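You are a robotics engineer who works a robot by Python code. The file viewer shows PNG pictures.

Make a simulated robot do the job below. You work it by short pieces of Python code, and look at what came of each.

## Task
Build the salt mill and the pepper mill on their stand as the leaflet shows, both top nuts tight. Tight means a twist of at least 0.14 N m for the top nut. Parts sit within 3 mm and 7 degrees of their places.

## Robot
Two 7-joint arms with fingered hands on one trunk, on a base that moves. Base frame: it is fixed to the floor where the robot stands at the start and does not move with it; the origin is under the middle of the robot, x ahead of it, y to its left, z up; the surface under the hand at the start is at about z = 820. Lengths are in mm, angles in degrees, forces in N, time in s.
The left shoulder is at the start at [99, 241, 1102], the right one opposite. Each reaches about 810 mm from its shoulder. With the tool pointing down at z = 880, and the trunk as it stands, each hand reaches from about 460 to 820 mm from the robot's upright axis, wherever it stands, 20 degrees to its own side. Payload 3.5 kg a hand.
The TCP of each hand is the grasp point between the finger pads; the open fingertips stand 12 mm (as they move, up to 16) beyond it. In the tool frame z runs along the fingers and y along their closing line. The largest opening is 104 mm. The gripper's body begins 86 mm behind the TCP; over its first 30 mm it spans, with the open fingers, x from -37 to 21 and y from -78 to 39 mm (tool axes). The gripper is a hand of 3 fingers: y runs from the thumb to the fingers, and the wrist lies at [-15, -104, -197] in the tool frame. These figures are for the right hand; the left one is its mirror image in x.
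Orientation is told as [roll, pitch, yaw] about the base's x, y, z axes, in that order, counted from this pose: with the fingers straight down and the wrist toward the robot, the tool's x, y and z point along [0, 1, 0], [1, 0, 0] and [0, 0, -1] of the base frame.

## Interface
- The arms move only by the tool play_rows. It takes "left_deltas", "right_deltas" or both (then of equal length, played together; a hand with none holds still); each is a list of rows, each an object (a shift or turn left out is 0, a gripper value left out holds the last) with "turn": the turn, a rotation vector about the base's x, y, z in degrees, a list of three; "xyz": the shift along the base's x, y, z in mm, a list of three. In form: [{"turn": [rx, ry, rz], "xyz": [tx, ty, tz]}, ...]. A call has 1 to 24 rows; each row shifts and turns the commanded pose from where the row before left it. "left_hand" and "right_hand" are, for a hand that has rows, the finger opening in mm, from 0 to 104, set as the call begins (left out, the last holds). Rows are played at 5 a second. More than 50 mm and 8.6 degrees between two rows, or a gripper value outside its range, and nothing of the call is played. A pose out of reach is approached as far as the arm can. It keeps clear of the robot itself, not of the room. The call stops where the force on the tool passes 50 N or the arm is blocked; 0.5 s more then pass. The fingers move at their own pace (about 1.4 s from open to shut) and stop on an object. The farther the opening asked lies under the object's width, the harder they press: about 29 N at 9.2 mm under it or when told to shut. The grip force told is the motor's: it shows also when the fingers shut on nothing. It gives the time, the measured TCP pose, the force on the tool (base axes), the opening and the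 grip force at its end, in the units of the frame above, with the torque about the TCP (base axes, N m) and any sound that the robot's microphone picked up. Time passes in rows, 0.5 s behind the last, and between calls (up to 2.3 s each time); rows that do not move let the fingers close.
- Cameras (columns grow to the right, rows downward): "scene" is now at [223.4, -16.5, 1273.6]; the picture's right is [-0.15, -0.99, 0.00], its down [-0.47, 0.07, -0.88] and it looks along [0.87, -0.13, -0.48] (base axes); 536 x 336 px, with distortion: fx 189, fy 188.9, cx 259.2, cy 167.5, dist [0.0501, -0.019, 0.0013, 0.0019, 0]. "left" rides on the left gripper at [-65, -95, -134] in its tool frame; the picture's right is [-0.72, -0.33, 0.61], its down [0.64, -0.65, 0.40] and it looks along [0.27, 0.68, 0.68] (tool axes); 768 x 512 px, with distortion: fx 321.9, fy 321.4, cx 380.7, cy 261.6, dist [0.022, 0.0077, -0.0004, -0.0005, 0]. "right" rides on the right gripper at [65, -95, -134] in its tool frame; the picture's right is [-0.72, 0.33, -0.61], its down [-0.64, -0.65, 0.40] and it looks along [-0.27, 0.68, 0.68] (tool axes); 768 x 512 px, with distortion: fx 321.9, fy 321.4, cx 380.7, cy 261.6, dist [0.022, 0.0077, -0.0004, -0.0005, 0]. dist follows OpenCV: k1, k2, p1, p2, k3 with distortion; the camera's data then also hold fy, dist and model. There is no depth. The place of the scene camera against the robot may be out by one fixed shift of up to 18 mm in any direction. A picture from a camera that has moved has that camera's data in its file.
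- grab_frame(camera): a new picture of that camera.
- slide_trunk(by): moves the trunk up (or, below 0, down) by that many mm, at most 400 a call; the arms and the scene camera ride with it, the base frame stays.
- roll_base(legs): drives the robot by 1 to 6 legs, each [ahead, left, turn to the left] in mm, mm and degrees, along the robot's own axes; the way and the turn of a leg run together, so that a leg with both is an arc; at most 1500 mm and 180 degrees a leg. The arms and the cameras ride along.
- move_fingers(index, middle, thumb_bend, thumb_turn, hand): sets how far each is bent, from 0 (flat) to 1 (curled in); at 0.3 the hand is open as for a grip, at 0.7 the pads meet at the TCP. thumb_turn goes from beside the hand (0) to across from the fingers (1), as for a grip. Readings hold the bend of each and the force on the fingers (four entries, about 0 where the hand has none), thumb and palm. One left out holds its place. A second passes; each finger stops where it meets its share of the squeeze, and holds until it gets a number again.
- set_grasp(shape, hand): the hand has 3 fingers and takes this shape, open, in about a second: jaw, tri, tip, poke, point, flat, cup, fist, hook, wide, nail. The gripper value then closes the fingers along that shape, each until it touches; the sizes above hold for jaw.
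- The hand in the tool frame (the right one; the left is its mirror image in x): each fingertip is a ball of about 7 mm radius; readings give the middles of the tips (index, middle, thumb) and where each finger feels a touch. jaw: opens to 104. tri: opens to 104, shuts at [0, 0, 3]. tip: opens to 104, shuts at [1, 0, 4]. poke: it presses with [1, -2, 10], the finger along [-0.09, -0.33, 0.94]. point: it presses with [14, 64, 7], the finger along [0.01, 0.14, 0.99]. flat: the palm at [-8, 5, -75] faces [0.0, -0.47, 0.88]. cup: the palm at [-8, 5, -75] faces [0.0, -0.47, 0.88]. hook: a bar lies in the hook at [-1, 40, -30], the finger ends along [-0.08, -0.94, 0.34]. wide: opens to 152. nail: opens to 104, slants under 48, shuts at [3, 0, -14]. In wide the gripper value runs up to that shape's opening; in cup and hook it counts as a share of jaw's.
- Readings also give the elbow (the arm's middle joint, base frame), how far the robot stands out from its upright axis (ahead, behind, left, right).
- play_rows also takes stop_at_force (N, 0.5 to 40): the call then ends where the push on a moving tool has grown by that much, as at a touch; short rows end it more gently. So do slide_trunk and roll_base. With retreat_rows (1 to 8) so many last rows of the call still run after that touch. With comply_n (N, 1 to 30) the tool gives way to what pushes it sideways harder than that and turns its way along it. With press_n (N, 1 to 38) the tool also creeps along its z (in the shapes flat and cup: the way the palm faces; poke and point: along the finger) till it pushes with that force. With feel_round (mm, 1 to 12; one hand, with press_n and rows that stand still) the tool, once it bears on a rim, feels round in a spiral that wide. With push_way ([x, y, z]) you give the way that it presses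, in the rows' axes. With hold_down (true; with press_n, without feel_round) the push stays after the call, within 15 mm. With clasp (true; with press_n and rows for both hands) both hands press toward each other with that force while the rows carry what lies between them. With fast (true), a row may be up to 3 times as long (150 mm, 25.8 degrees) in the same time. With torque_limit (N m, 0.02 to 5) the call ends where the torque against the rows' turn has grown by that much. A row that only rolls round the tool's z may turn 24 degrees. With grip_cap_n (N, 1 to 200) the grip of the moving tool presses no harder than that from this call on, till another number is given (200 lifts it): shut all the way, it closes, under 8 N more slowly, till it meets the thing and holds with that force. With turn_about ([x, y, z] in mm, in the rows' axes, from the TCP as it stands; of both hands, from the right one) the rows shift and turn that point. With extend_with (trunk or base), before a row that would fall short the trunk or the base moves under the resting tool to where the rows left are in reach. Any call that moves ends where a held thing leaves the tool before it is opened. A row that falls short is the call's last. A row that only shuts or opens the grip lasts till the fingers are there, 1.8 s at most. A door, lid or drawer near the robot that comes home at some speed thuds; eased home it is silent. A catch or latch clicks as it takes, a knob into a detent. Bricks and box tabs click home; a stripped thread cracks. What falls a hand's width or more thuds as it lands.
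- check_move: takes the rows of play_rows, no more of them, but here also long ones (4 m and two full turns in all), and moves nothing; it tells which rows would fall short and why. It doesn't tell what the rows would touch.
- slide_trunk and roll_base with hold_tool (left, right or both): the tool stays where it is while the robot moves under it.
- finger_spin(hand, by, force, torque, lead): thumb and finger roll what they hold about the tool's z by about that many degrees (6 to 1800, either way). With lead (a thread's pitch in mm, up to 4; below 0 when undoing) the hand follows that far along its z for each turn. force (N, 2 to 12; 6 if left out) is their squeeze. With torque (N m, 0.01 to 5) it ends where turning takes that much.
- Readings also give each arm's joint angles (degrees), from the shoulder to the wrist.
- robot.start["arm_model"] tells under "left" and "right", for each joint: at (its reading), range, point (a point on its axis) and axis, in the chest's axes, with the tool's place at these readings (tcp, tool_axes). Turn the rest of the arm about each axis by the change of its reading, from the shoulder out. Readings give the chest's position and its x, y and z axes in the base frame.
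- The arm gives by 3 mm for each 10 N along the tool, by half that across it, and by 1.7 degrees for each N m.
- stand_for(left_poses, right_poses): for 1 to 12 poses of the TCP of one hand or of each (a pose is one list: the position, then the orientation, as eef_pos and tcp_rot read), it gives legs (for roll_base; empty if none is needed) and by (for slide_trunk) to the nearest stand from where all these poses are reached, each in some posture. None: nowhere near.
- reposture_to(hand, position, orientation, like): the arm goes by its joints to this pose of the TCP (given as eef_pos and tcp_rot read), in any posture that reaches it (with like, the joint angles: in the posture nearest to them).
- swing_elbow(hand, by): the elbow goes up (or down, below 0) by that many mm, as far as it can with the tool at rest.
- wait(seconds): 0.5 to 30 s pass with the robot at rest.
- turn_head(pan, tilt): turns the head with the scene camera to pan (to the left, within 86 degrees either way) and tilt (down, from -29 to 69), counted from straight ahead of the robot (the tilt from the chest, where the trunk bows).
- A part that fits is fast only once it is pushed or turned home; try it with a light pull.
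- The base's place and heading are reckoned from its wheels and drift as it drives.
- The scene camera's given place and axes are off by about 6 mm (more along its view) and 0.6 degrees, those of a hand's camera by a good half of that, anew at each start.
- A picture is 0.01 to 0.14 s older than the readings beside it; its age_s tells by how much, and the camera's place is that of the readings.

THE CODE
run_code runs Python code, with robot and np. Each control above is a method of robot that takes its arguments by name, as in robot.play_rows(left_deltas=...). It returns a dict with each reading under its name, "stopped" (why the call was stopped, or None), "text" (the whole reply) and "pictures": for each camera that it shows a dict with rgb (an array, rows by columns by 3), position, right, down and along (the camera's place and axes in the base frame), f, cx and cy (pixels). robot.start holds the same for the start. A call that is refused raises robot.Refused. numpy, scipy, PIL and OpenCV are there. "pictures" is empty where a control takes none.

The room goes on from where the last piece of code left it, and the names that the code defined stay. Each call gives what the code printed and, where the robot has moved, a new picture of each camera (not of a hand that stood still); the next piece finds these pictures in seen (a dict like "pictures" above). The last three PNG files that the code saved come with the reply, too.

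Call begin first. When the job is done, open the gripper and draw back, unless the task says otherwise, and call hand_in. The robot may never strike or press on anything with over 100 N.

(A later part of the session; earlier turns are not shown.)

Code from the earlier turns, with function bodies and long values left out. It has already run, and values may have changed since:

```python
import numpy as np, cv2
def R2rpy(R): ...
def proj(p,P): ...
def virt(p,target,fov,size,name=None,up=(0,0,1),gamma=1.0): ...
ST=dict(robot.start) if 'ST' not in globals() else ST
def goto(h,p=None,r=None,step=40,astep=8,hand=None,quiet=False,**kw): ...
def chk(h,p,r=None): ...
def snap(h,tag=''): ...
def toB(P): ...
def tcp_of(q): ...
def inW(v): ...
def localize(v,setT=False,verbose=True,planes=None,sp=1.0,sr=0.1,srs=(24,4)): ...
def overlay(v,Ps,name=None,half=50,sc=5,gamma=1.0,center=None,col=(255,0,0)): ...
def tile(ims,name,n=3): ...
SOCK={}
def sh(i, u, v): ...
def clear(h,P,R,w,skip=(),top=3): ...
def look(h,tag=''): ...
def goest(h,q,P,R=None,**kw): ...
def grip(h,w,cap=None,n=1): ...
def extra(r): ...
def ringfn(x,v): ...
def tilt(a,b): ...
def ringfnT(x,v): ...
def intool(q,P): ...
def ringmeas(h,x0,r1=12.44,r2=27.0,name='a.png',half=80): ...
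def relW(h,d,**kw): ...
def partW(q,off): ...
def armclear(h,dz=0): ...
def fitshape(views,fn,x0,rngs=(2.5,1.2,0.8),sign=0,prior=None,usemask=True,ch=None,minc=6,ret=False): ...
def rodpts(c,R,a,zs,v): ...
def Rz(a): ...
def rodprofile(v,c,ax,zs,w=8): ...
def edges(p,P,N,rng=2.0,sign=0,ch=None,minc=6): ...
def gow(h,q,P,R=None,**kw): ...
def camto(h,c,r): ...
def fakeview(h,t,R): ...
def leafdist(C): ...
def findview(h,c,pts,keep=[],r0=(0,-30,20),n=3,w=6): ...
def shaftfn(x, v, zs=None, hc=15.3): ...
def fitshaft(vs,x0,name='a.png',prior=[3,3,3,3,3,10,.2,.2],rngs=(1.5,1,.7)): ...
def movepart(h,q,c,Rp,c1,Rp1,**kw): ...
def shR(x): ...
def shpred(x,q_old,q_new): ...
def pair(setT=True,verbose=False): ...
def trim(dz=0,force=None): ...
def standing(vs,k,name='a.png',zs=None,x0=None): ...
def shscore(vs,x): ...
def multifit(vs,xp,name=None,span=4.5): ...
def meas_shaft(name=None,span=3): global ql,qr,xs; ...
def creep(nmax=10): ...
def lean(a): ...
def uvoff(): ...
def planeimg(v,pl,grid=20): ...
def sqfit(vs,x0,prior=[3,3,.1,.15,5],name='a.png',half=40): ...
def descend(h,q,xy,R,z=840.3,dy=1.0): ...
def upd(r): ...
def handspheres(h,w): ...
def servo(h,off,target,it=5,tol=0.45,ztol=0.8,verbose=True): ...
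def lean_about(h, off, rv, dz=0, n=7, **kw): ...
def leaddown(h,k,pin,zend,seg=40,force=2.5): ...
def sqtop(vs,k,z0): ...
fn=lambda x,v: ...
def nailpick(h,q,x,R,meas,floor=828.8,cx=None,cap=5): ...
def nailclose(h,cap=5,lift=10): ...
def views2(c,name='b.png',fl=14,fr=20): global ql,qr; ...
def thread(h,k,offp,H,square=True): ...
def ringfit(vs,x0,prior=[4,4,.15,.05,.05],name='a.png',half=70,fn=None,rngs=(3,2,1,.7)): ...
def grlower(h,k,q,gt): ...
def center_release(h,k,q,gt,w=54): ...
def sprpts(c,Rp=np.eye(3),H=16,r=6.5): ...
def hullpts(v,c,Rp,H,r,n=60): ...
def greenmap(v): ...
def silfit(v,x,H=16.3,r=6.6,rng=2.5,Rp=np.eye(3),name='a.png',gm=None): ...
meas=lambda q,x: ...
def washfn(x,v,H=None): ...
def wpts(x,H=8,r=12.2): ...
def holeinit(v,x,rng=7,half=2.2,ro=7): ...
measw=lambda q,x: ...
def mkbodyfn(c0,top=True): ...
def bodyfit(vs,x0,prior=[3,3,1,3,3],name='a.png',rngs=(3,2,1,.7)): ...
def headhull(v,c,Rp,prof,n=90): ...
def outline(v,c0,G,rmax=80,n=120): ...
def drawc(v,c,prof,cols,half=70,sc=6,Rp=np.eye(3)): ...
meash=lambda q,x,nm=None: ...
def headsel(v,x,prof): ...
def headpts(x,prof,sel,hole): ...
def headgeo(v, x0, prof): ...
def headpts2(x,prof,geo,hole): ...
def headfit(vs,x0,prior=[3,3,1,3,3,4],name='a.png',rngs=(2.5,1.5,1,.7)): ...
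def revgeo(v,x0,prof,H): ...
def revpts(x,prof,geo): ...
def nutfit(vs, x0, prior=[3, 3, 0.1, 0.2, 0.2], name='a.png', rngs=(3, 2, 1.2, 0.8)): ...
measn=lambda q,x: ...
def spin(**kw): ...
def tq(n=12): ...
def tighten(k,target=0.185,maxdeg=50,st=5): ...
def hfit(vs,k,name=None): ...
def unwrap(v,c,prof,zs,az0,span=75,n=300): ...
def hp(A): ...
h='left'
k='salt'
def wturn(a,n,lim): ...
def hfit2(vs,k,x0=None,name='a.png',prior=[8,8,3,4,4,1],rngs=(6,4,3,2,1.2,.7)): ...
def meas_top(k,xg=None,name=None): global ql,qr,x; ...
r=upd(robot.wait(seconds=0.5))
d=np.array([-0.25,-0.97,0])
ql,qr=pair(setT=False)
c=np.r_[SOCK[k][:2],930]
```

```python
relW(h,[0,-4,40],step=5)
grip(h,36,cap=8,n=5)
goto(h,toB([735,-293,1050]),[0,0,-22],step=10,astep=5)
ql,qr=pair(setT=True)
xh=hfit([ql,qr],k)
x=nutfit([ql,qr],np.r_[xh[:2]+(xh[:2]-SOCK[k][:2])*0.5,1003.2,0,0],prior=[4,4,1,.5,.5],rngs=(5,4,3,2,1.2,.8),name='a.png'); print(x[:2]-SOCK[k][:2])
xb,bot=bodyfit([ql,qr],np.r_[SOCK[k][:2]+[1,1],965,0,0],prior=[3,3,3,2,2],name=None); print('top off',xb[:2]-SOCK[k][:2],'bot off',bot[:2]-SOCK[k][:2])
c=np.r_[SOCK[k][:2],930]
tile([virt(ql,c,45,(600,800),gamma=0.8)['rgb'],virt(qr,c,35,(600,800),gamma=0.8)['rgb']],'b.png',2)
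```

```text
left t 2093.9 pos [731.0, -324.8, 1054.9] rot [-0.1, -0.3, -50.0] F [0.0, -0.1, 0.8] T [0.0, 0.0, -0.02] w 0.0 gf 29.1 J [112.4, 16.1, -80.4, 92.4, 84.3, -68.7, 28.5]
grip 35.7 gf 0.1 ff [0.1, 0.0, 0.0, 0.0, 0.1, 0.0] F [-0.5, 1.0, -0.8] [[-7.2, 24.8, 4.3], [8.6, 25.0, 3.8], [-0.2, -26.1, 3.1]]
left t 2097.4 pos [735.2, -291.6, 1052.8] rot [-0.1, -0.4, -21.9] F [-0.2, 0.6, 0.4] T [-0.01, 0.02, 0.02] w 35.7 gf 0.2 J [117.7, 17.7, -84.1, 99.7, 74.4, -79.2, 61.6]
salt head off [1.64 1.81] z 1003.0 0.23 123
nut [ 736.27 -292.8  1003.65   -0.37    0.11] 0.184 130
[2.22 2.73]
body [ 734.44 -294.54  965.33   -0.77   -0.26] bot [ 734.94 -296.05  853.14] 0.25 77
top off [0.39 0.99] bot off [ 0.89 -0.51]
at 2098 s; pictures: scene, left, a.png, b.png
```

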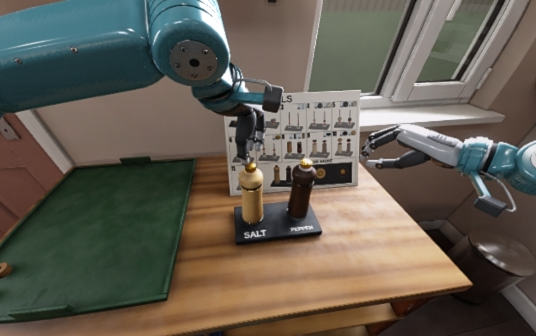

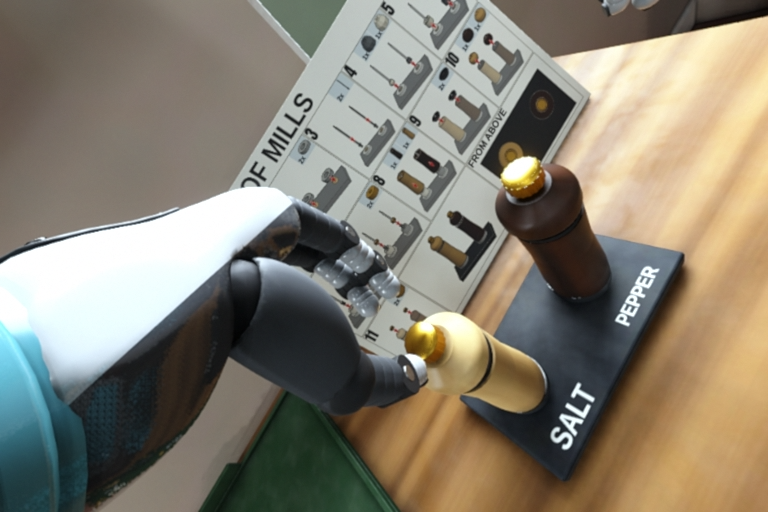

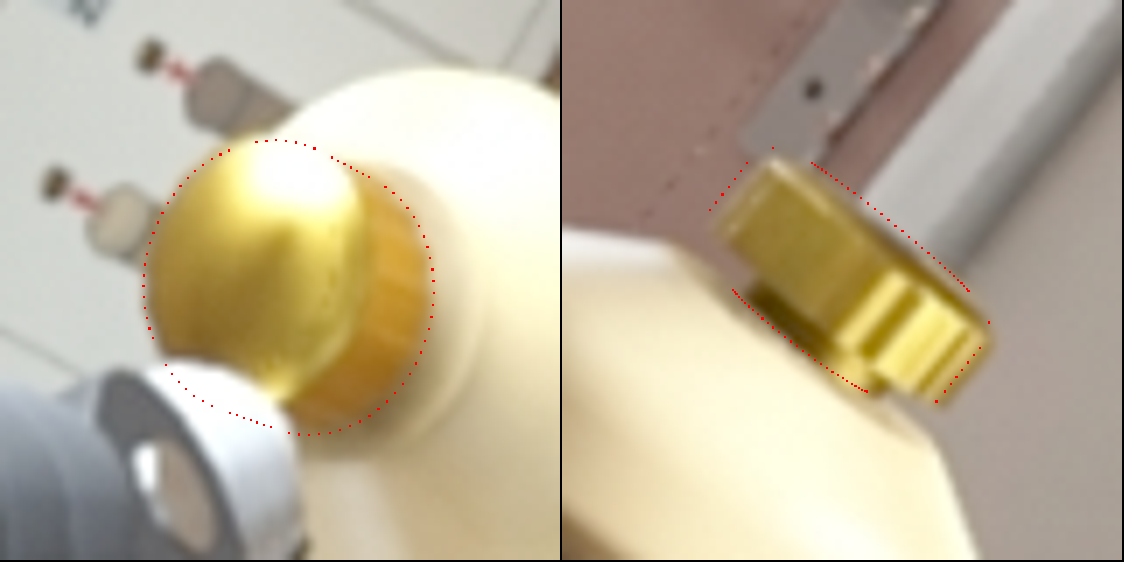

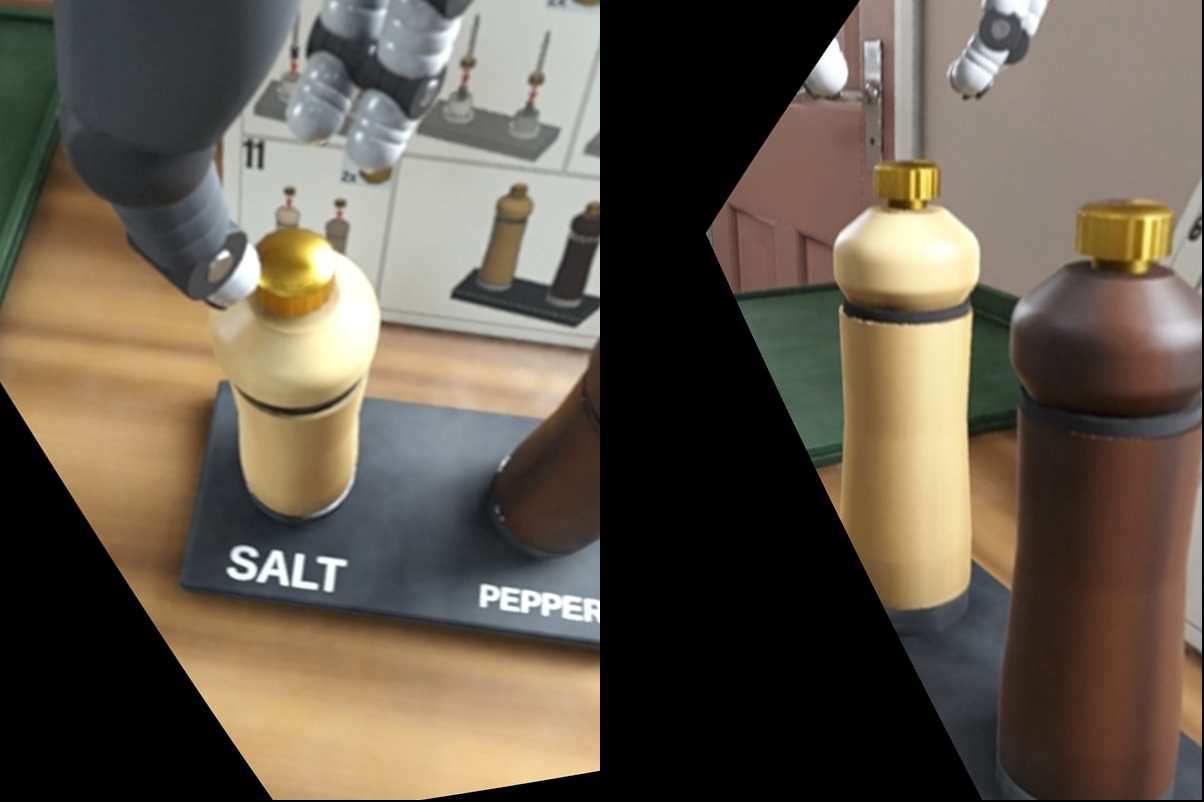

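```python
offp=np.array([0.6,-0.3,3.4])
tgt=np.r_[x[:2]+[0.3,-0.2],1012.6]
q=servo(h,offp,tgt+[0,0,14],it=3)
relW(h,[0,0,-14],step=2,stop_at_force=2)
q=servo(h,offp,tgt,it=4)
grip(h,0,cap=10,n=4); print(ST[h+'_touch'],tq(2))
x=meas_top(k)
for i in range(3):
    e=SOCK[k][:2]+[0.3,0.3]-x[:2]
    if np.linalg.norm(e)<0.8: break
    relW(h,[e[0],e[1],0],step=0.7,stop_at_force=4); print(tq(2))
    x=meas_top(k,name='a.png')
```

```text
err [  2.82  -0.55 -22.28] rot [ -0.04  -0.33 -22.67] True
err [-2.18 -0.12  0.47] rot [ -0.04  -0.33 -22.67] True
err [1.03 0.03 0.12] rot [ -0.04  -0.33 -22.66] True
left t 2103.4 pos [735.8, -293.1, 1015.0] rot [-0.1, -0.3, -22.0] F [-0.5, -1.1, 0.2] T [-0.03, -0.01, 0.0] w 35.7 gf 0.1 J [114.0, 18.2, -87.1, 102.1, 69.9, -76.4, 64.1]
err [ 1.8  -0.21 -0.04] rot [ -0.04  -0.32 -22.67] True
err [-0.24 -0.06 -0.03] rot [ -0.04  -0.31 -22.67] True
grip 17.5 gf 7.1 ff [2.4, 3.1, 0.1, 0.1, 5.5, 0.0] F [-0.2, -0.5, -0.3] [[-8.4, 13.4, 3.7], [8.5, 15.1, 4.2], [0.0, -18.5, 2.5]]
[[-4.2, 10.1, 3.3], [5.8, 10.0, 4.9], [-0.2, -11.5, 2.8]] (array([0.01, 0.  , 0.02]), np.float64(0.02), array([-0.02, -0.09,  0.2 ]))
nut [ 736.52 -292.4  1003.32   -0.37   -0.02] 0.161 121
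salt head off [1.18 2.35] z 1002.64 0.228 123
nut off [2.47 3.13] in tool [ 1.02 -0.85 12.73]
left t 2109.9 pos [735.7, -297.3, 1015.2] rot [-0.1, -0.3, -22.0] F [0.2, -0.4, -0.2] T [0.02, 0.01, -0.01] w 16.7 gf 7.1 J [114.0, 17.5, -87.1, 101.6, 69.8, -76.5, 64.3]
(array([ 0.01,  0.04, -0.02]), np.float64(0.01), array([ 0.1 ,  0.06, -0.15]))
nut [ 735.41 -297.24 1003.59   -0.15    0.13] 0.268 111
salt head off [-0.31 -0.3 ] z 1002.83 0.225 118
nut off [ 1.37 -1.71] in tool [ 0.12  0.59 12.46]
left t 2112.6 pos [735.8, -294.2, 1015.8] rot [-0.1, -0.3, -22.0] F [0.3, -0.3, -0.8] T [0.02, -0.06, -0.02] w 16.7 gf 6.9 J [114.0, 18.0, -87.0, 102.3, 69.8, -76.6, 64.5]
(array([-0.01, -0.01,  0.01]), np.float64(0.02), array([0.21, 0.03, 0.03]))
nut [ 732.73 -293.62 1003.26   -0.5    -0.13] 0.139 120
salt head off [-1.58  1.1 ] z 1002.98 0.218 120
nut off [-1.31  1.91] in tool [ 1.27 -0.91 12.81]
left t 2115.1 pos [736.4, -295.4, 1016.6] rot [-0.1, -0.3, -22.0] F [0.8, -0.6, -0.3] T [0.0, 0.03, 0.01] w 16.7 gf 7.0 J [113.9, 17.7, -87.0, 101.7, 69.8, -76.6, 64.2]
(array([ 0.  , -0.01, -0.01]), np.float64(0.015), array([ 0.04,  0.12, -0.15]))
nut [ 734.54 -294.76 1003.25   -0.45   -0.16] 0.143 115
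salt head off [-0.59  0.72] z 1002.9 0.226 125
nut off [0.5  0.77] in tool [ 1.26 -0.93 12.82]
at 2117 s; pictures: scene, left, a.png
```

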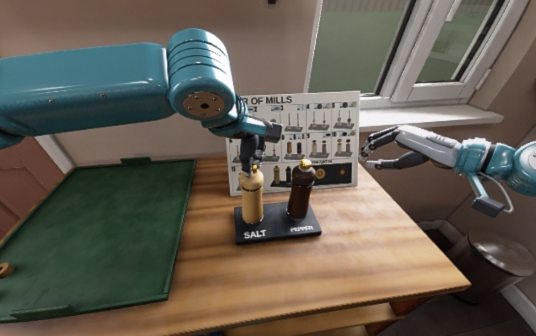

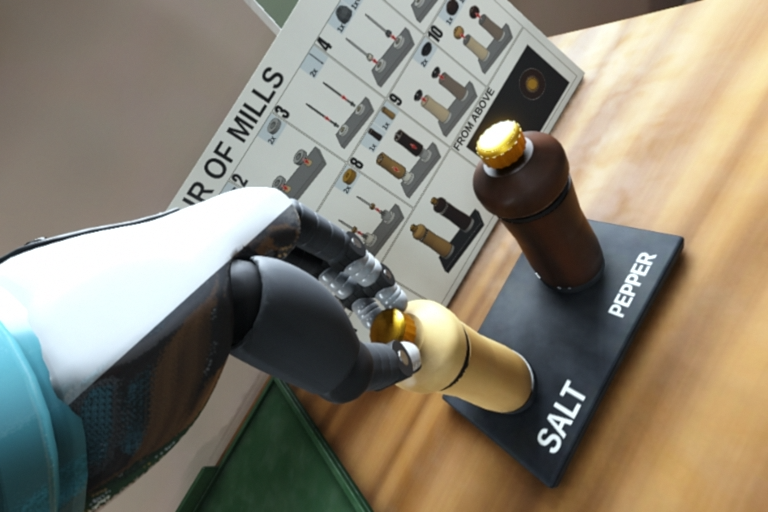

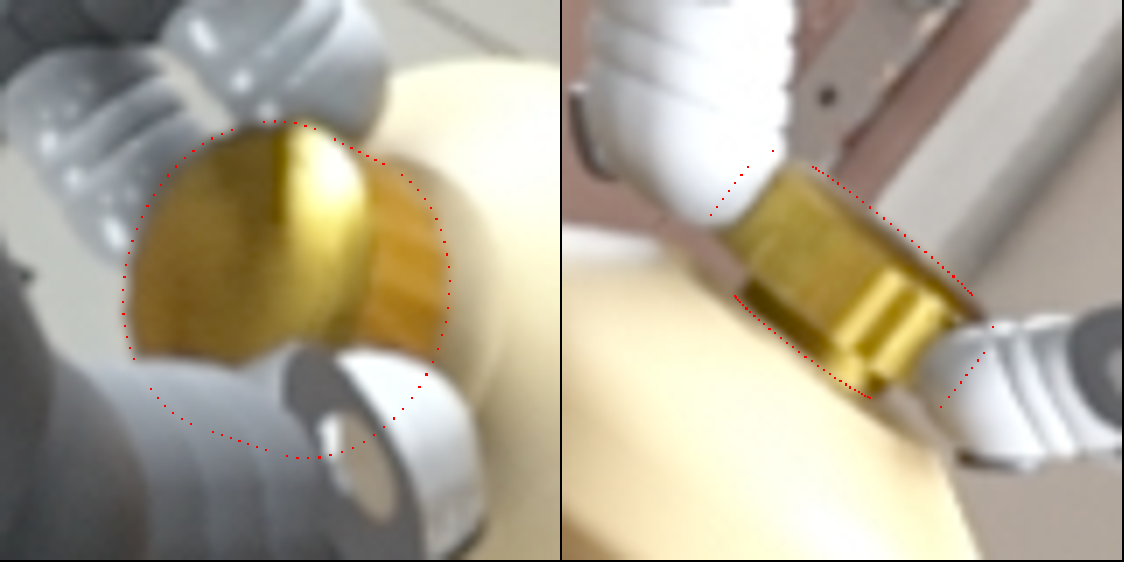

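```python
def proof(deg=12,n=5,lim=0.17,nread=1):
    grip(h,0,cap=42,n=3); z=tq(5); print('zero',z, ST[h+'_gripper_force'], ST[h+'_touch'])
    y0=ST[h+'_tcp_rot'][2]
    r=wturn(deg/n,n,lim); T=[r[h+'_ft_torque'][2]]
    for i in range(nread):
        r=upd(robot.wait(seconds=0.5)); T.append(r[h+'_ft_torque'][2])
    dy=y0-ST[h+'_tcp_rot'][2]
    r=upd(robot.play_rows(**{h+'_deltas':[dict(turn=[0,0,dy*0.6/2])]*2}))
    print('turned',dy,'T',T,'after unload',r[h+'_ft_torque'],r[h+'_touch'],r['stopped'])
    grip(h,0,cap=10,n=2); print(tq(2))
proof(12,5,0.17,2)
x=meas_top(k,name='a.png')
```

```text
grip 15.0 gf 20.1 ff [8.9, 10.0, 0.1, 0.1, 18.5, 0.0] F [0.0, 0.5, 0.6] [[-9.3, 12.1, 4.0], [9.3, 14.2, 4.6], [-0.3, -17.0, 2.7]]
zero (array([-0.01, -0.05,  0.01]), np.float64(0.02244994432064365), array([ 0.07, -0.04,  0.15])) 20.5 [[-6.8, 8.4, 4.2], [6.7, 9.8, 4.3], [1.1, -12.3, 3.4]]
None [0.2, -0.3, -33.8] [-0.03, -0.01, 0.05] 12.6 [9.9, 10.5, 0.0, 0.1, 20.1, 0.0] [[-6.7, 8.6, 4.3], [6.5, 9.5, 3.5], [-1.3, -12.3, 2.7]] None
turned 11.799999999999997 T [0.05, 0.1, 0.02] after unload [-0.02, -0.03, 0.03] [[-6.1, 8.0, 4.3], [8.4, 10.1, 4.4], [1.6, -12.8, 3.4]] None
grip 15.1 gf 8.8 ff [6.1, 8.2, 0.0, 0.1, 11.8, 0.1] F [-1.3, -0.9, 0.5] [[-9.3, 11.2, 3.5], [8.6, 13.9, 4.3], [1.6, -18.1, 2.7]]
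(array([-0.01,  0.  ,  0.01]), np.float64(0.01), array([-0.15, -0.12,  0.07]))
nut [ 734.9  -295.46 1003.58   -0.24   -0.1 ] 0.165 105
salt head off [-0.2   0.41] z 1003.06 0.276 117
nut off [0.85 0.07] in tool [ 1.39 -1.06 13.09]
at 2126 s; pictures: scene, left, a.png
```

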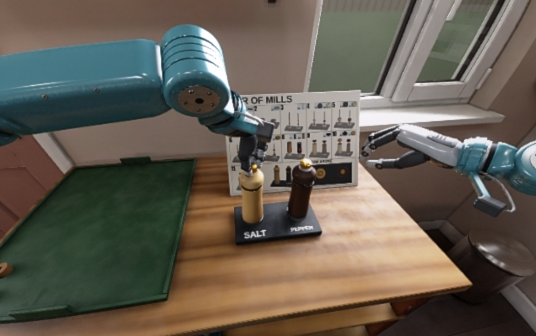

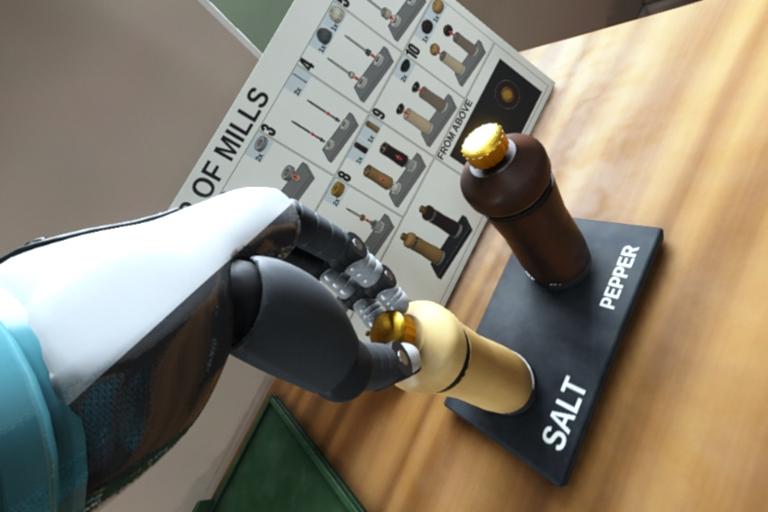

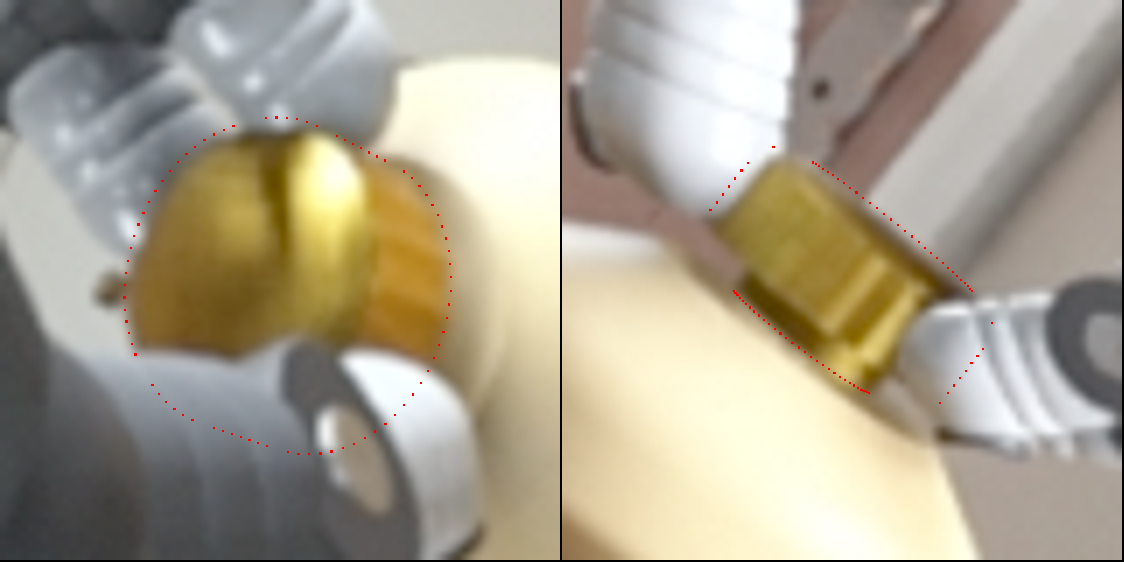

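```python
for i in range(6):
    r=robot.grab_frame(camera='scene'); print(r.get('t'), r.get('left_ft_torque'), r.get('left_force'))
print([k_ for k_ in r.keys()][:60])
```

```text
None None None
None None None
None None None
None None None
None None None
None None None
['stopped', 'text', 'taken', 'pictures']
at 2126 s; pictures: none, as the robot has not moved
```

```python
def stroke(maxdeg=30,st=3,target=0.17,creep=2.5):
    grip(h,0,cap=42,n=4)
    r=upd(robot.play_rows(**{h+'_deltas':[dict(xyz=[0,0,0])]*5}))
    tip0=np.array(r[h+'_fingertips']); y0=r[h+'_tcp_rot'][2]; print('start',tip0.tolist(),r[h+'_gripper_force'],r[h+'_ft_torque'])
    T=[]; why='maxdeg'
    for i in range(int(maxdeg/st)):
        r=upd(robot.play_rows(**{h+'_deltas':[dict(turn=[0,0,-st])]},torque_limit=0.15))
        tp=np.array(r[h+'_fingertips']); T.append(r[h+'_ft_torque'][2])
        print(round(y0-r[h+'_tcp_rot'][2],1),'T',T[-1],'gf',r[h+'_gripper_force'],'w',r[h+'_grip_width'],r[h+'_finger forces'][:2],r[h+'_finger forces'][4],tp[:,:2].tolist(),r[h+'_force'],r['stopped'])
        if r['stopped']: why='stopped'; break
        if tp[0,1]<10.3: why='creep'; break
        if len(T)>1 and np.mean(T[-2:])>=target: why='target'; break
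    if why=='target':
        r=upd(robot.wait(seconds=0.5)); T.append(r[h+'_ft_torque'][2])
    r=upd(robot.play_rows(**{h+'_deltas':[dict(xyz=[0,0,0])]*2,h+'_hand':36}))
    print(why,T,'w',r[h+'_grip_width']); return T
grip(h,36,n=3)
q=localize(snap(h),setT=True,verbose=False)
gow(h,q,tcp_of(q)[0],[0,0,-18],astep=4)
x=meas_top(k,xg=np.r_[x[:3],0,0])
q=servo(h,offp,np.r_[x[:2]-[0.3,0.3],1012.4],it=4)
T=stroke(30,3,0.165)
x=meas_top(k,xg=np.r_[x[:3],0,0],name='a.png')
```

```text
grip 36.3 gf 0.2 ff [0.1, 0.1, 0.0, 0.0, 0.0, 0.1] F [0.2, 0.1, 0.6] [[-8.8, 25.1, 3.9], [8.1, 25.0, 4.3], [0.3, -25.6, 3.0]]
nut [ 734.15 -295.36 1003.37   -0.05    0.61] 0.225 127
salt head off [-0.56  0.09] z 1003.24 0.219 128
nut off [0.11 0.17] in tool [ 1.33 -1.32 12.19]
err [-1.07  0.71  0.22] rot [ -0.12   0.15 -17.95] True
err [-0.13  0.55  0.17] rot [ -0.13   0.15 -17.94] True
err [-0.11  0.59  0.22] rot [ -0.13   0.15 -17.94] True
err [-0.19 -0.46 -0.82] rot [ -0.13   0.14 -17.94] True
grip 14.3 gf 23.6 ff [9.2, 11.2, 0.0, 0.1, 18.8, 0.1] F [0.2, -0.5, 0.4] [[-9.1, 11.9, 3.5], [8.7, 15.2, 3.0], [-0.2, -14.8, 1.7]]
start [[-9.1, 11.9, 3.5], [8.7, 15.2, 3.0], [-0.2, -14.8, 1.7]] 28.8 [0.01, -0.02, -0.02]
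3.0 T -0.02 gf 28.8 w 14.2 [14.4, 15.6] 27.0 [[-9.1, 11.9], [8.7, 15.2], [-0.2, -14.8]] [1.0, 0.3, -1.1] None
5.9 T 0.04 gf 28.8 w 14.2 [14.6, 15.2] 26.5 [[-9.1, 11.9], [8.7, 15.2], [-0.2, -14.8]] [-0.9, -0.2, -0.1] None
8.8 T 0.07 gf 28.8 w 14.2 [14.3, 14.6] 25.7 [[-9.1, 11.9], [9.1, 14.6], [-0.7, -16.0]] [0.7, 0.3, 1.2] None
11.6 T 0.09 gf 29.1 w 14.3 [14.3, 14.7] 25.5 [[-9.1, 11.9], [9.1, 14.6], [-2.4, -16.0]] [-0.4, 0.6, -0.4] None
14.6 T 0.18 gf 29.2 w 14.3 [14.4, 15.7] 26.3 [[-9.1, 11.9], [10.4, 13.6], [-2.4, -16.0]] [-0.9, -1.1, 0.1] None
17.8 T 0.13 gf 29.2 w 13.9 [13.1, 19.6] 25.1 [[-9.9, 10.8], [10.4, 13.6], [-1.9, -15.4]] [-0.2, -0.4, -0.4] None
20.4 T 0.17 gf 28.7 w 13.5 [12.9, 20.8] 25.9 [[-11.1, 9.6], [10.4, 13.6], [-1.9, -15.4]] [-0.2, 0.0, -0.4] None
creep [-0.02, 0.04, 0.07, 0.09, 0.18, 0.13, 0.17] w 36.0
nut [ 734.51 -294.31 1003.28   -0.04    0.27] 0.204 129
salt head off [-0.23  1.13] z 1002.85 0.214 122
nut off [0.46 1.22] in tool [ 0.97 -0.04 13.99]
at 2142 s; pictures: scene, left, a.png
```

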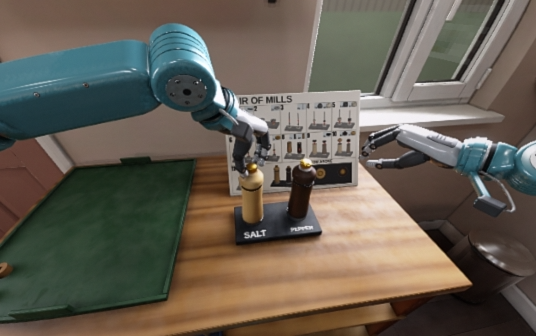

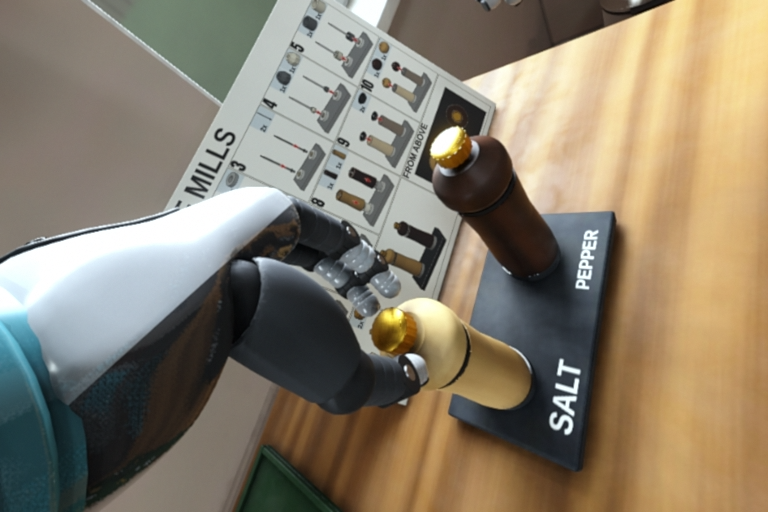

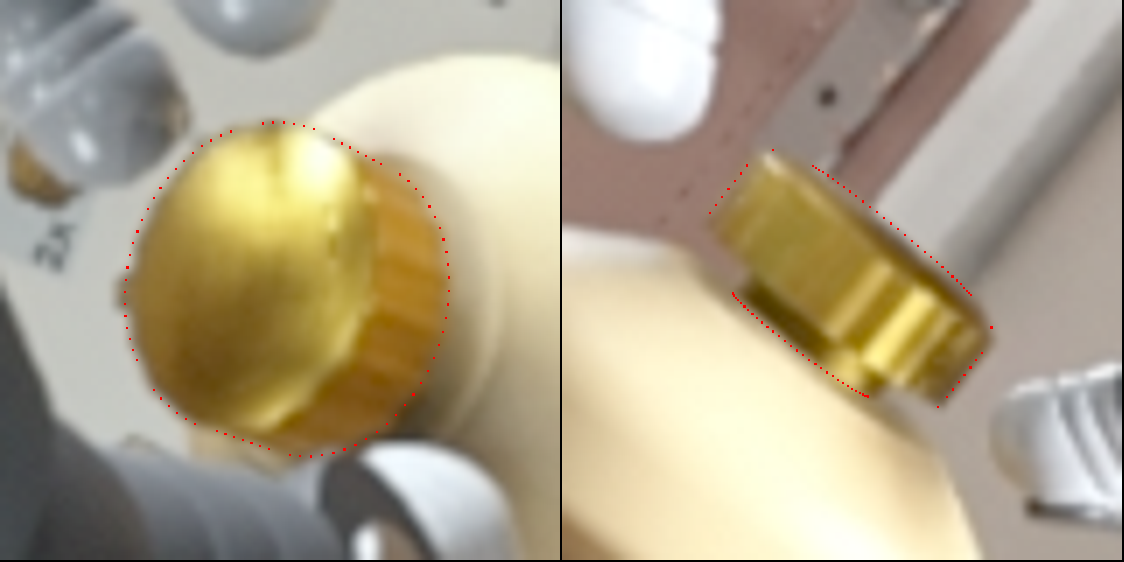

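```python
relW(h,[0,0,40],step=6)
k='pepper'
print(chk(h,toB(np.r_[SOCK[k][:2],1055]),[0,0,-30]))
goto(h,toB(np.r_[SOCK[k][:2],1055]),[0,0,-30],step=15,astep=4)
ql,qr=pair(setT=True)
xh=hfit([ql,qr],k); hfit([ql,qr],'salt')
x=nutfit([ql,qr],np.r_[xh[:2],1003.2,0,0],prior=[4,4,1,.5,.5],rngs=(5,4,3,2,1.2,.8),name='a.png'); print(x[:2]-SOCK[k][:2])
```

```text
left t 2143.6 pos [734.9, -295.6, 1056.3] rot [0.0, 0.3, -38.3] F [0.3, 0.1, -0.1] T [0.0, 0.0, 0.01] w 36.2 gf 0.2 J [117.0, 19.7, -82.3, 96.9, 82.1, -72.6, 41.6]
every row is in reach
left fingertips at the last pose, as now bent (base frame): [[763.0, -433.0, 1051.0], [772.0, -417.0, 1051.0], [723.0, -399.0, 1052.0]]
left t 2145.7 pos [745.6, -413.7, 1057.3] rot [-0.3, 0.0, -29.9] F [1.0, -0.1, -1.0] T [0.01, -0.01, -0.01] w 36.2 gf 0.0 J [117.1, -4.0, -84.4, 75.2, 75.7, -74.1, 51.8]
pepper head off [-1.29  0.44] z 1002.82 0.27 130
salt head off [0.08 0.28] z 1003.32 0.167 93
nut [ 741.59 -415.36 1002.93    0.07    0.21] 0.21 126
[ 0.08 -0.15]
at 2146 s; pictures: scene, left, a.png
```

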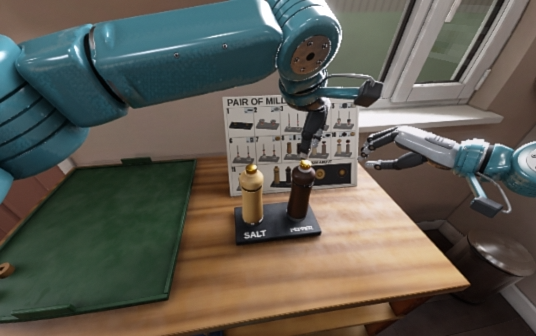

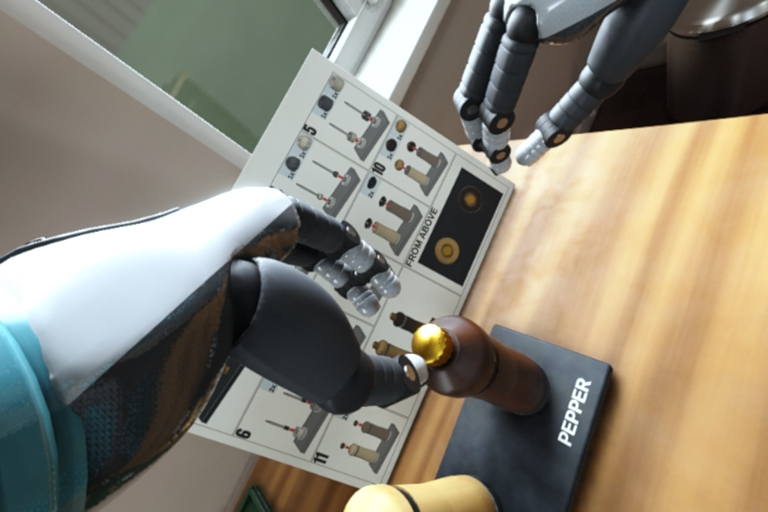

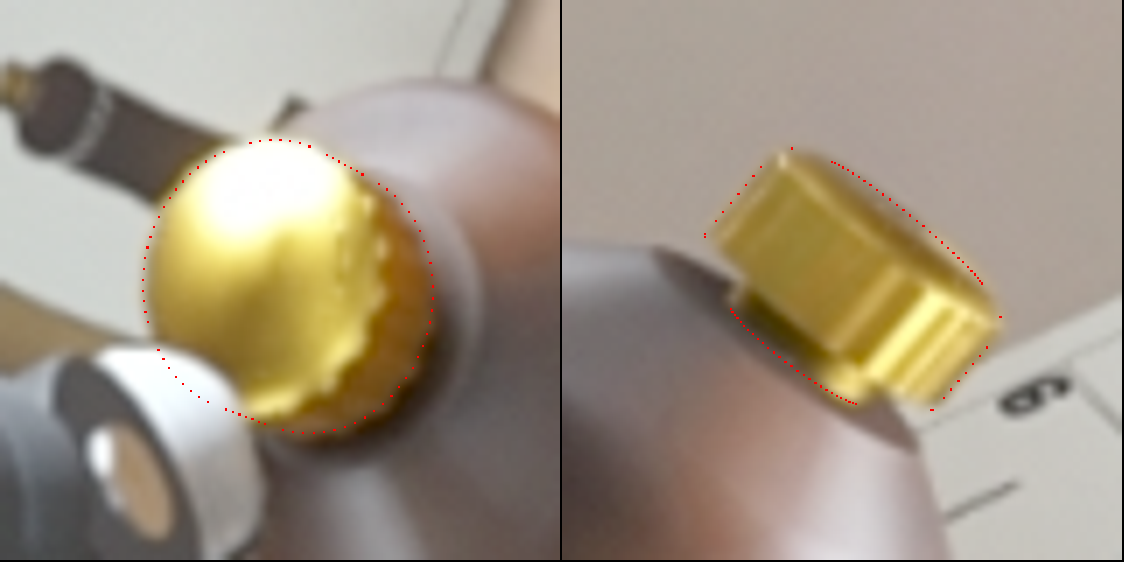

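```python
tgt=np.r_[x[:2]-[0.3,0.3],1012.4]
q=servo(h,offp,tgt+[0,0,14],it=3)
relW(h,[0,0,-14],step=2,stop_at_force=2)
q=servo(h,offp,tgt,it=4)
grip(h,0,cap=10,n=4); print(ST[h+'_touch'],tq(3))
x=meas_top(k)
T=stroke(24,3,0.16)
x=meas_top(k,xg=np.r_[x[:3],0,0],name='a.png')
```

```text
err [ -0.42  -1.99 -26.02] rot [ -0.26  -0.14 -30.44] True
err [-1.17 -1.51  1.1 ] rot [ -0.25  -0.17 -30.44] True
err [-0.03  0.59 -1.09] rot [ -0.27  -0.12 -30.46] True
left t 2151.6 pos [745.0, -417.3, 1016.4] rot [-0.4, -0.1, -29.9] F [-0.2, -0.4, 0.1] T [0.0, 0.02, -0.03] w 36.2 gf 0.0 J [113.1, -3.6, -86.9, 78.0, 71.5, -71.6, 55.0]
err [-0.01  1.21 -0.82] rot [ -0.25  -0.13 -30.44] True
err [-0.11 -0.43  0.67] rot [ -0.25  -0.15 -30.44] True
grip 16.7 gf 7.1 ff [3.3, 4.0, 0.0, 0.0, 6.4, 0.0] F [0.5, -0.6, -0.5] [[-9.4, 13.4, 4.1], [9.1, 13.2, 3.6], [0.1, -17.8, 3.5]]
[[-6.4, 9.2, 4.5], [6.1, 10.0, 4.0], [1.3, -12.5, 3.4]] (array([-0.01, -0.02, -0.01]), np.float64(0.023570226039551584), array([ 0.04, -0.02, -0.06]))
nut [ 741.71 -416.72 1003.35   -0.07    0.02] 0.291 116
pepper head off [-1.35  0.39] z 1002.61 0.217 115
nut off [ 0.2  -1.51] in tool [-0.41  0.61 11.76]
grip 14.1 gf 21.9 ff [9.0, 10.5, 0.0, 0.1, 18.7, 0.0] F [0.3, -0.3, -0.3] [[-9.0, 12.2, 3.7], [10.0, 13.4, 4.0], [-0.2, -17.8, 2.8]]
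start [[-9.0, 12.2, 3.7], [10.0, 13.4, 4.0], [-0.2, -17.8, 2.8]] 21.9 [0.01, -0.04, -0.01]
3.1 T -0.03 gf 21.3 w 14.0 [9.0, 10.5] 18.9 [[-9.0, 12.2], [10.0, 13.4], [-0.2, -17.8]] [0.4, -1.0, 0.0] None
6.0 T -0.02 gf 21.9 w 14.0 [9.0, 10.6] 18.9 [[-9.0, 12.2], [10.0, 13.4], [-0.2, -17.8]] [-0.2, -1.1, -0.6] None
9.0 T 0.04 gf 21.5 w 14.0 [9.7, 12.0] 21.2 [[-9.7, 12.9], [10.1, 14.1], [0.4, -16.6]] [0.0, 0.1, -0.1] None
11.9 T 0.1 gf 29.1 w 13.6 [11.1, 15.0] 24.2 [[-9.5, 12.7], [10.1, 14.1], [0.4, -16.6]] [0.6, 0.2, -0.5] None
14.7 T 0.05 gf 29.2 w 12.7 [11.3, 20.3] 26.7 [[-11.1, 10.7], [9.1, 14.0], [-1.3, -15.3]] [-0.7, 0.4, 0.4] None
17.9 T 0.15 gf 28.8 w 12.6 [12.5, 20.5] 26.8 [[-11.1, 10.7], [10.1, 13.6], [-1.3, -15.3]] [-0.4, 1.4, 0.0] None
20.7 T 0.1 gf 29.5 w 12.5 [14.2, 18.9] 26.5 [[-11.3, 12.2], [9.5, 13.6], [-1.8, -15.9]] [-0.2, -0.1, 0.8] None
24.0 T 0.11 gf 29.1 w 12.5 [14.6, 18.6] 25.8 [[-11.3, 12.2], [9.5, 13.6], [-1.7, -15.9]] [0.4, 0.6, 0.1] None
maxdeg [-0.03, -0.02, 0.04, 0.1, 0.05, 0.15, 0.1, 0.11] w 35.8
nut [ 741.78 -415.75 1003.16    0.03   -0.32] 0.201 127
pepper head off [-0.63 -0.04] z 1002.63 0.26 120
nut off [ 0.27 -0.54] in tool [-0.21  0.23 13.16]
at 2165 s; pictures: scene, left, a.png
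```

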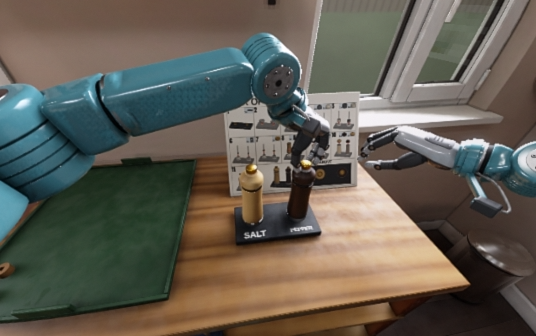

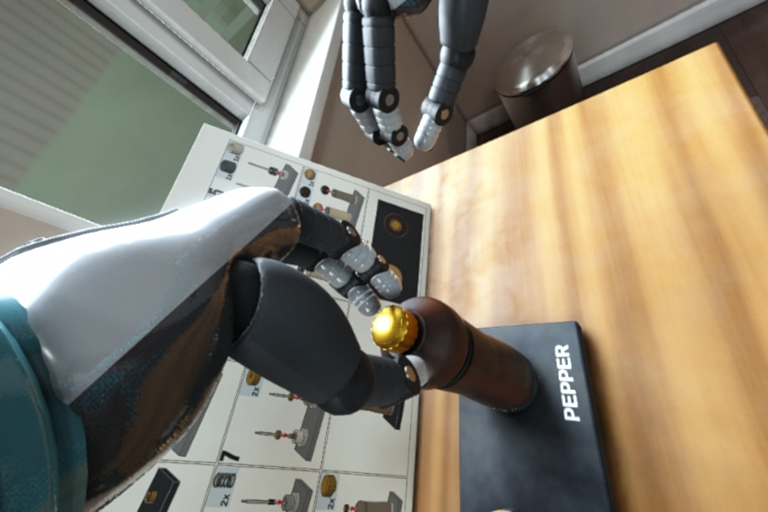

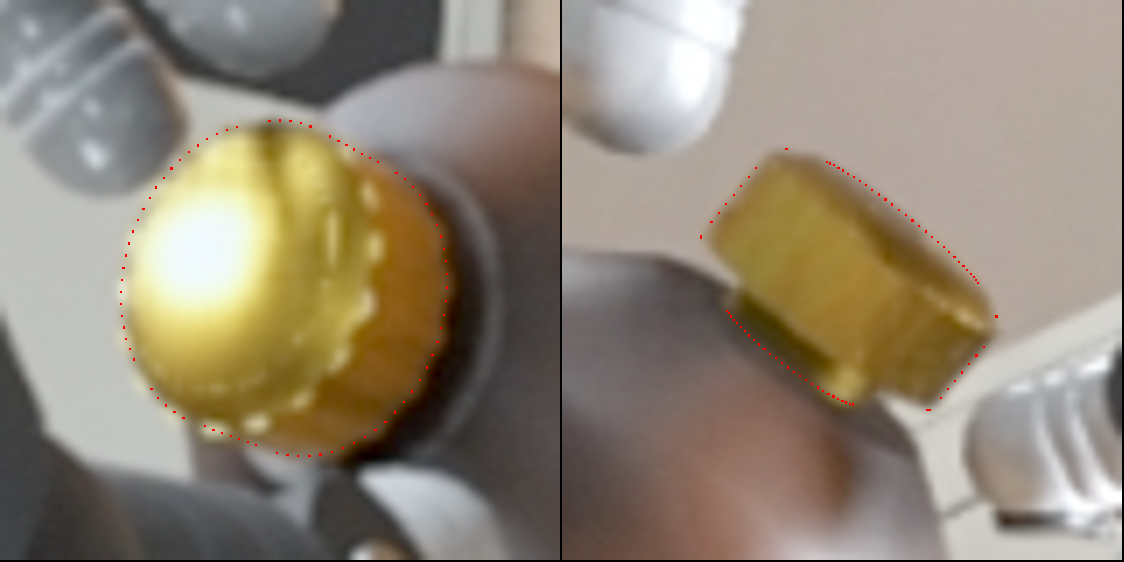

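```python
from scipy.ndimage import map_coordinates
def ribimg(v,c,zs=np.linspace(5,14,19),span=70,n=281,r=11.8):
    cam=np.array(v['position']); az0=np.degrees(np.arctan2(cam[1]-c[1],cam[0]-c[0]))
    a=np.radians(az0+np.linspace(-span,span,n))
    P=np.stack([c[0]+r*np.cos(a)[None]+0*zs[:,None],c[1]+r*np.sin(a)[None]+0*zs[:,None],c[2]+zs[:,None]+0*a[None]],-1)
    uv=np.array(proj(v,P.reshape(-1,3)))
    im=np.stack([map_coordinates(v['rgb'][...,j].astype(float),uv[:,::-1].T,order=1).reshape(len(zs),n) for j in range(3)],-1)
    return im[::-1],np.degrees(a)
def ribs(vs,c,name=None):
    out=[];ims=[]
    for v in vs:
        im,a=ribimg(v,c); g=np.log(im[...,:2].mean(-1)+5).mean(0)
        from scipy.ndimage import gaussian_filter1d
        g=g-gaussian_filter1d(g,24); w=np.hanning(len(g))
        sp={N:np.sum(g*w*np.exp(-1j*N*np.radians(a)))/w.sum() for N in range(12,26)}
        out.append(sp); ims.append(np.kron(np.clip(im*255/im.max(),0,255),np.ones((6,4,1))).astype(np.uint8))
        print(v['h'],{N:round(abs(s)*100,1) for N,s in sp.items()})
    if name: tile(ims,name,1)
    return out
q=localize(snap(h),setT=True,verbose=False)
gow(h,q,tcp_of(q)[0],[0,0,-30],astep=4)
q=servo(h,offp,np.r_[x[:2],1012.4],it=3)
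x=meas_top(k,xg=np.r_[x[:3],0,0]); B0=(ql,qr,x.copy())
s0=ribs([ql,qr],x,'a.png')
tile([virt(ql,x[:3]+[0,0,9],11,(600,600),gamma=0.7)['rgb'],virt(qr,x[:3]+[0,0,9],8,(600,600),gamma=0.7)['rgb']],'b.png',2)
```

```text
err [-0.18 -1.12  1.16] rot [  0.05  -0.06 -29.73] True
err [-0.07  0.41 -0.25] rot [  0.05  -0.08 -29.76] True
nut [ 741.2  -415.46 1003.02   -0.14    0.62] 0.233 120
pepper head off [-0.43 -0.54] z 1002.76 0.232 114
nut off [-0.31 -0.25] in tool [ 0.77 -1.25 13.02]
left {12: np.float64(0.2), 13: np.float64(0.1), 14: np.float64(0.6), 15: np.float64(1.1), 16: np.float64(1.3), 17: np.float64(1.1), 18: np.float64(0.5), 19: np.float64(0.3), 20: np.float64(0.9), 21: np.float64(1.1), 22: np.float64(1.1), 23: np.float64(0.8), 24: np.float64(0.6), 25: np.float64(0.5)}
right {12: np.float64(4.6), 13: np.float64(6.1), 14: np.float64(7.1), 15: np.float64(7.1), 16: np.float64(6.3), 17: np.float64(5.0), 18: np.float64(4.3), 19: np.float64(4.6), 20: np.float64(5.2), 21: np.float64(5.2), 22: np.float64(4.6), 23: np.float64(3.6), 24: np.float64(2.5), 25: np.float64(1.7)}
at 2170 s; pictures: scene, left, a.png, b.png
```

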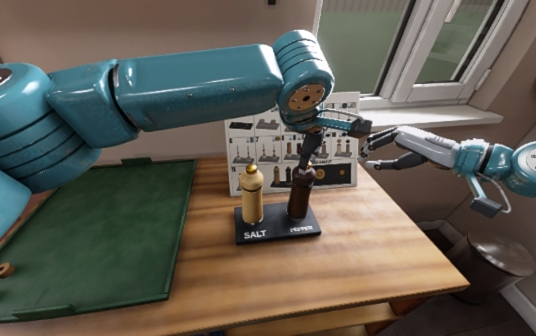

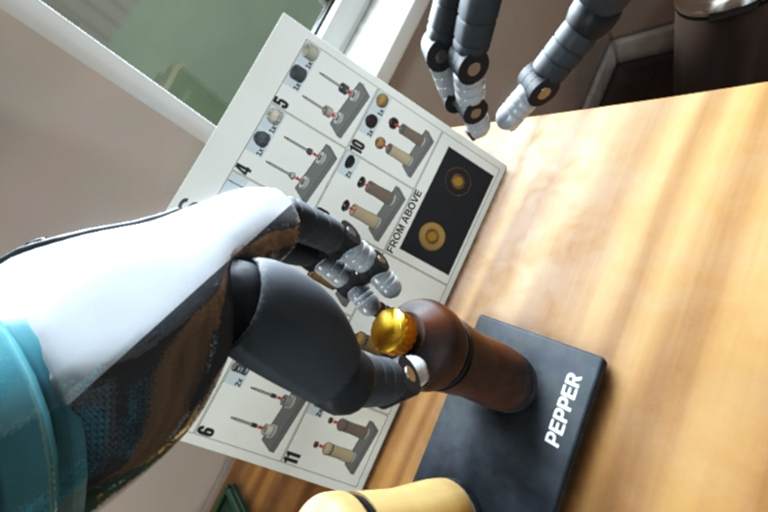

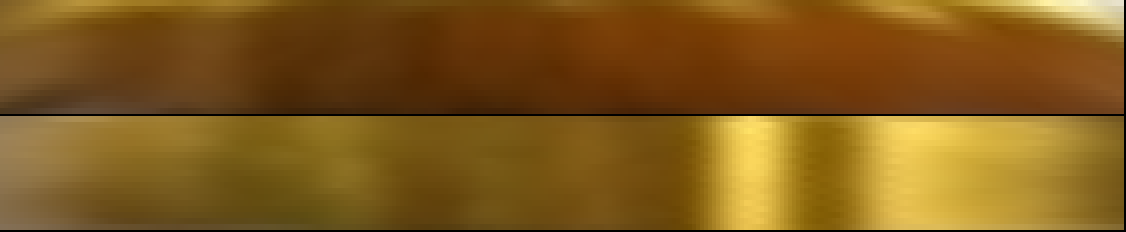

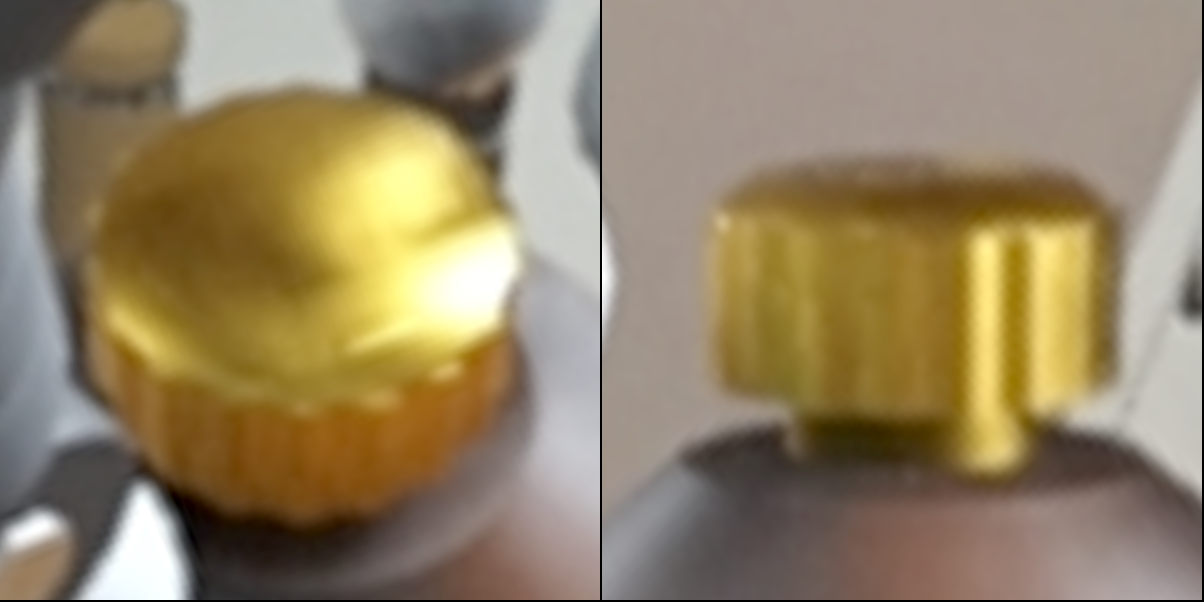

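```python
q=servo(h,offp,np.r_[x[:2]-[0.2,0.2],1012.4],it=3)
T=stroke(30,3,0.17)
q=localize(snap(h),setT=True,verbose=False)
x=meas_top(k,xg=np.r_[x[:3],0,0])
gow(h,q,tcp_of(q)[0],[0,0,-30],astep=4)
q=servo(h,offp,np.r_[x[:2],1012.4],it=3)
x=meas_top(k,xg=np.r_[x[:3],0,0]); B1=(ql,qr,x.copy())
def cmp(Bs,name='b.png'):
    tile([virt(B[0],B[2][:3]+[0,0,9],11,(500,500),gamma=0.7)['rgb'] for B in Bs]+[virt(B[1],B[2][:3]+[0,0,9],8,(500,400),gamma=0.7)['rgb'] for B in Bs],name,len(Bs))
cmp([B0,B1])
```

```text
err [-0.96  0.38 -0.23] rot [  0.05  -0.06 -29.74] True
err [-0.02  0.25 -0.29] rot [  0.05  -0.06 -29.74] True
grip 13.6 gf 25.3 ff [9.4, 13.3, 0.1, 0.1, 21.1, 0.0] F [1.4, 0.0, 0.2] [[-8.9, 11.7, 4.4], [10.1, 13.4, 3.9], [0.0, -17.5, 3.4]]
start [[-9.3, 11.5, 3.6], [7.2, 13.7, 3.7], [0.0, -17.5, 3.4]] 29.3 [0.02, -0.02, 0.02]
3.0 T 0.05 gf 28.9 w 11.7 [14.0, 21.1] 27.3 [[-9.3, 11.5], [7.2, 13.7], [0.0, -17.5]] [0.6, 0.0, 0.4] None
5.9 T 0.06 gf 29.0 w 11.7 [14.2, 20.8] 27.6 [[-9.3, 11.5], [7.2, 13.7], [-1.6, -17.3]] [1.5, -0.2, 0.3] None
8.9 T 0.11 gf 29.1 w 11.8 [14.2, 20.9] 27.9 [[-9.3, 11.5], [6.5, 12.8], [-3.7, -17.5]] [0.2, -0.4, 0.0] None
11.8 T 0.08 gf 28.5 w 11.9 [14.1, 21.2] 28.2 [[-8.6, 12.1], [6.5, 12.8], [-4.3, -16.7]] [0.8, -1.0, 0.3] None
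14.8 T 0.13 gf 28.8 w 11.3 [12.2, 21.8] 29.8 [[-11.6, 12.1], [6.5, 12.8], [-4.3, -16.7]] [1.7, -0.2, -0.6] None
18.0 T 0.21 gf 28.8 w 11.3 [12.8, 22.3] 31.2 [[-11.6, 12.1], [6.1, 12.4], [-5.5, -17.3]] [0.6, 1.7, -0.1] None
20.8 T 0.25 gf 29.1 w 11.1 [12.5, 22.6] 31.2 [[-11.6, 12.1], [6.1, 12.4], [-5.5, -17.3]] [1.5, -0.4, 0.8] None
target [0.05, 0.06, 0.11, 0.08, 0.13, 0.21, 0.25, 0.13] w 34.9
nut [ 741.77 -415.47 1003.05   -0.15   -0.05] 0.252 126
pepper head off [-0.34 -0.03] z 1002.48 0.246 127
nut off [ 0.26 -0.26] in tool [ 1.75  0.   12.84]
err [ 1.19 -0.04  0.63] rot [ -0.14  -0.   -30.28] True
err [ 0.2   0.11 -0.43] rot [ -0.16   0.04 -30.3 ] True
nut [ 741.62 -415.07 1002.98   -0.07    0.14] 0.228 129
pepper head off [ 0.92 -0.16] z 1002.87 0.166 123
nut off [0.11 0.14] in tool [ 1.07 -0.49 13.26]
at 2185 s; pictures: scene, b.png
```

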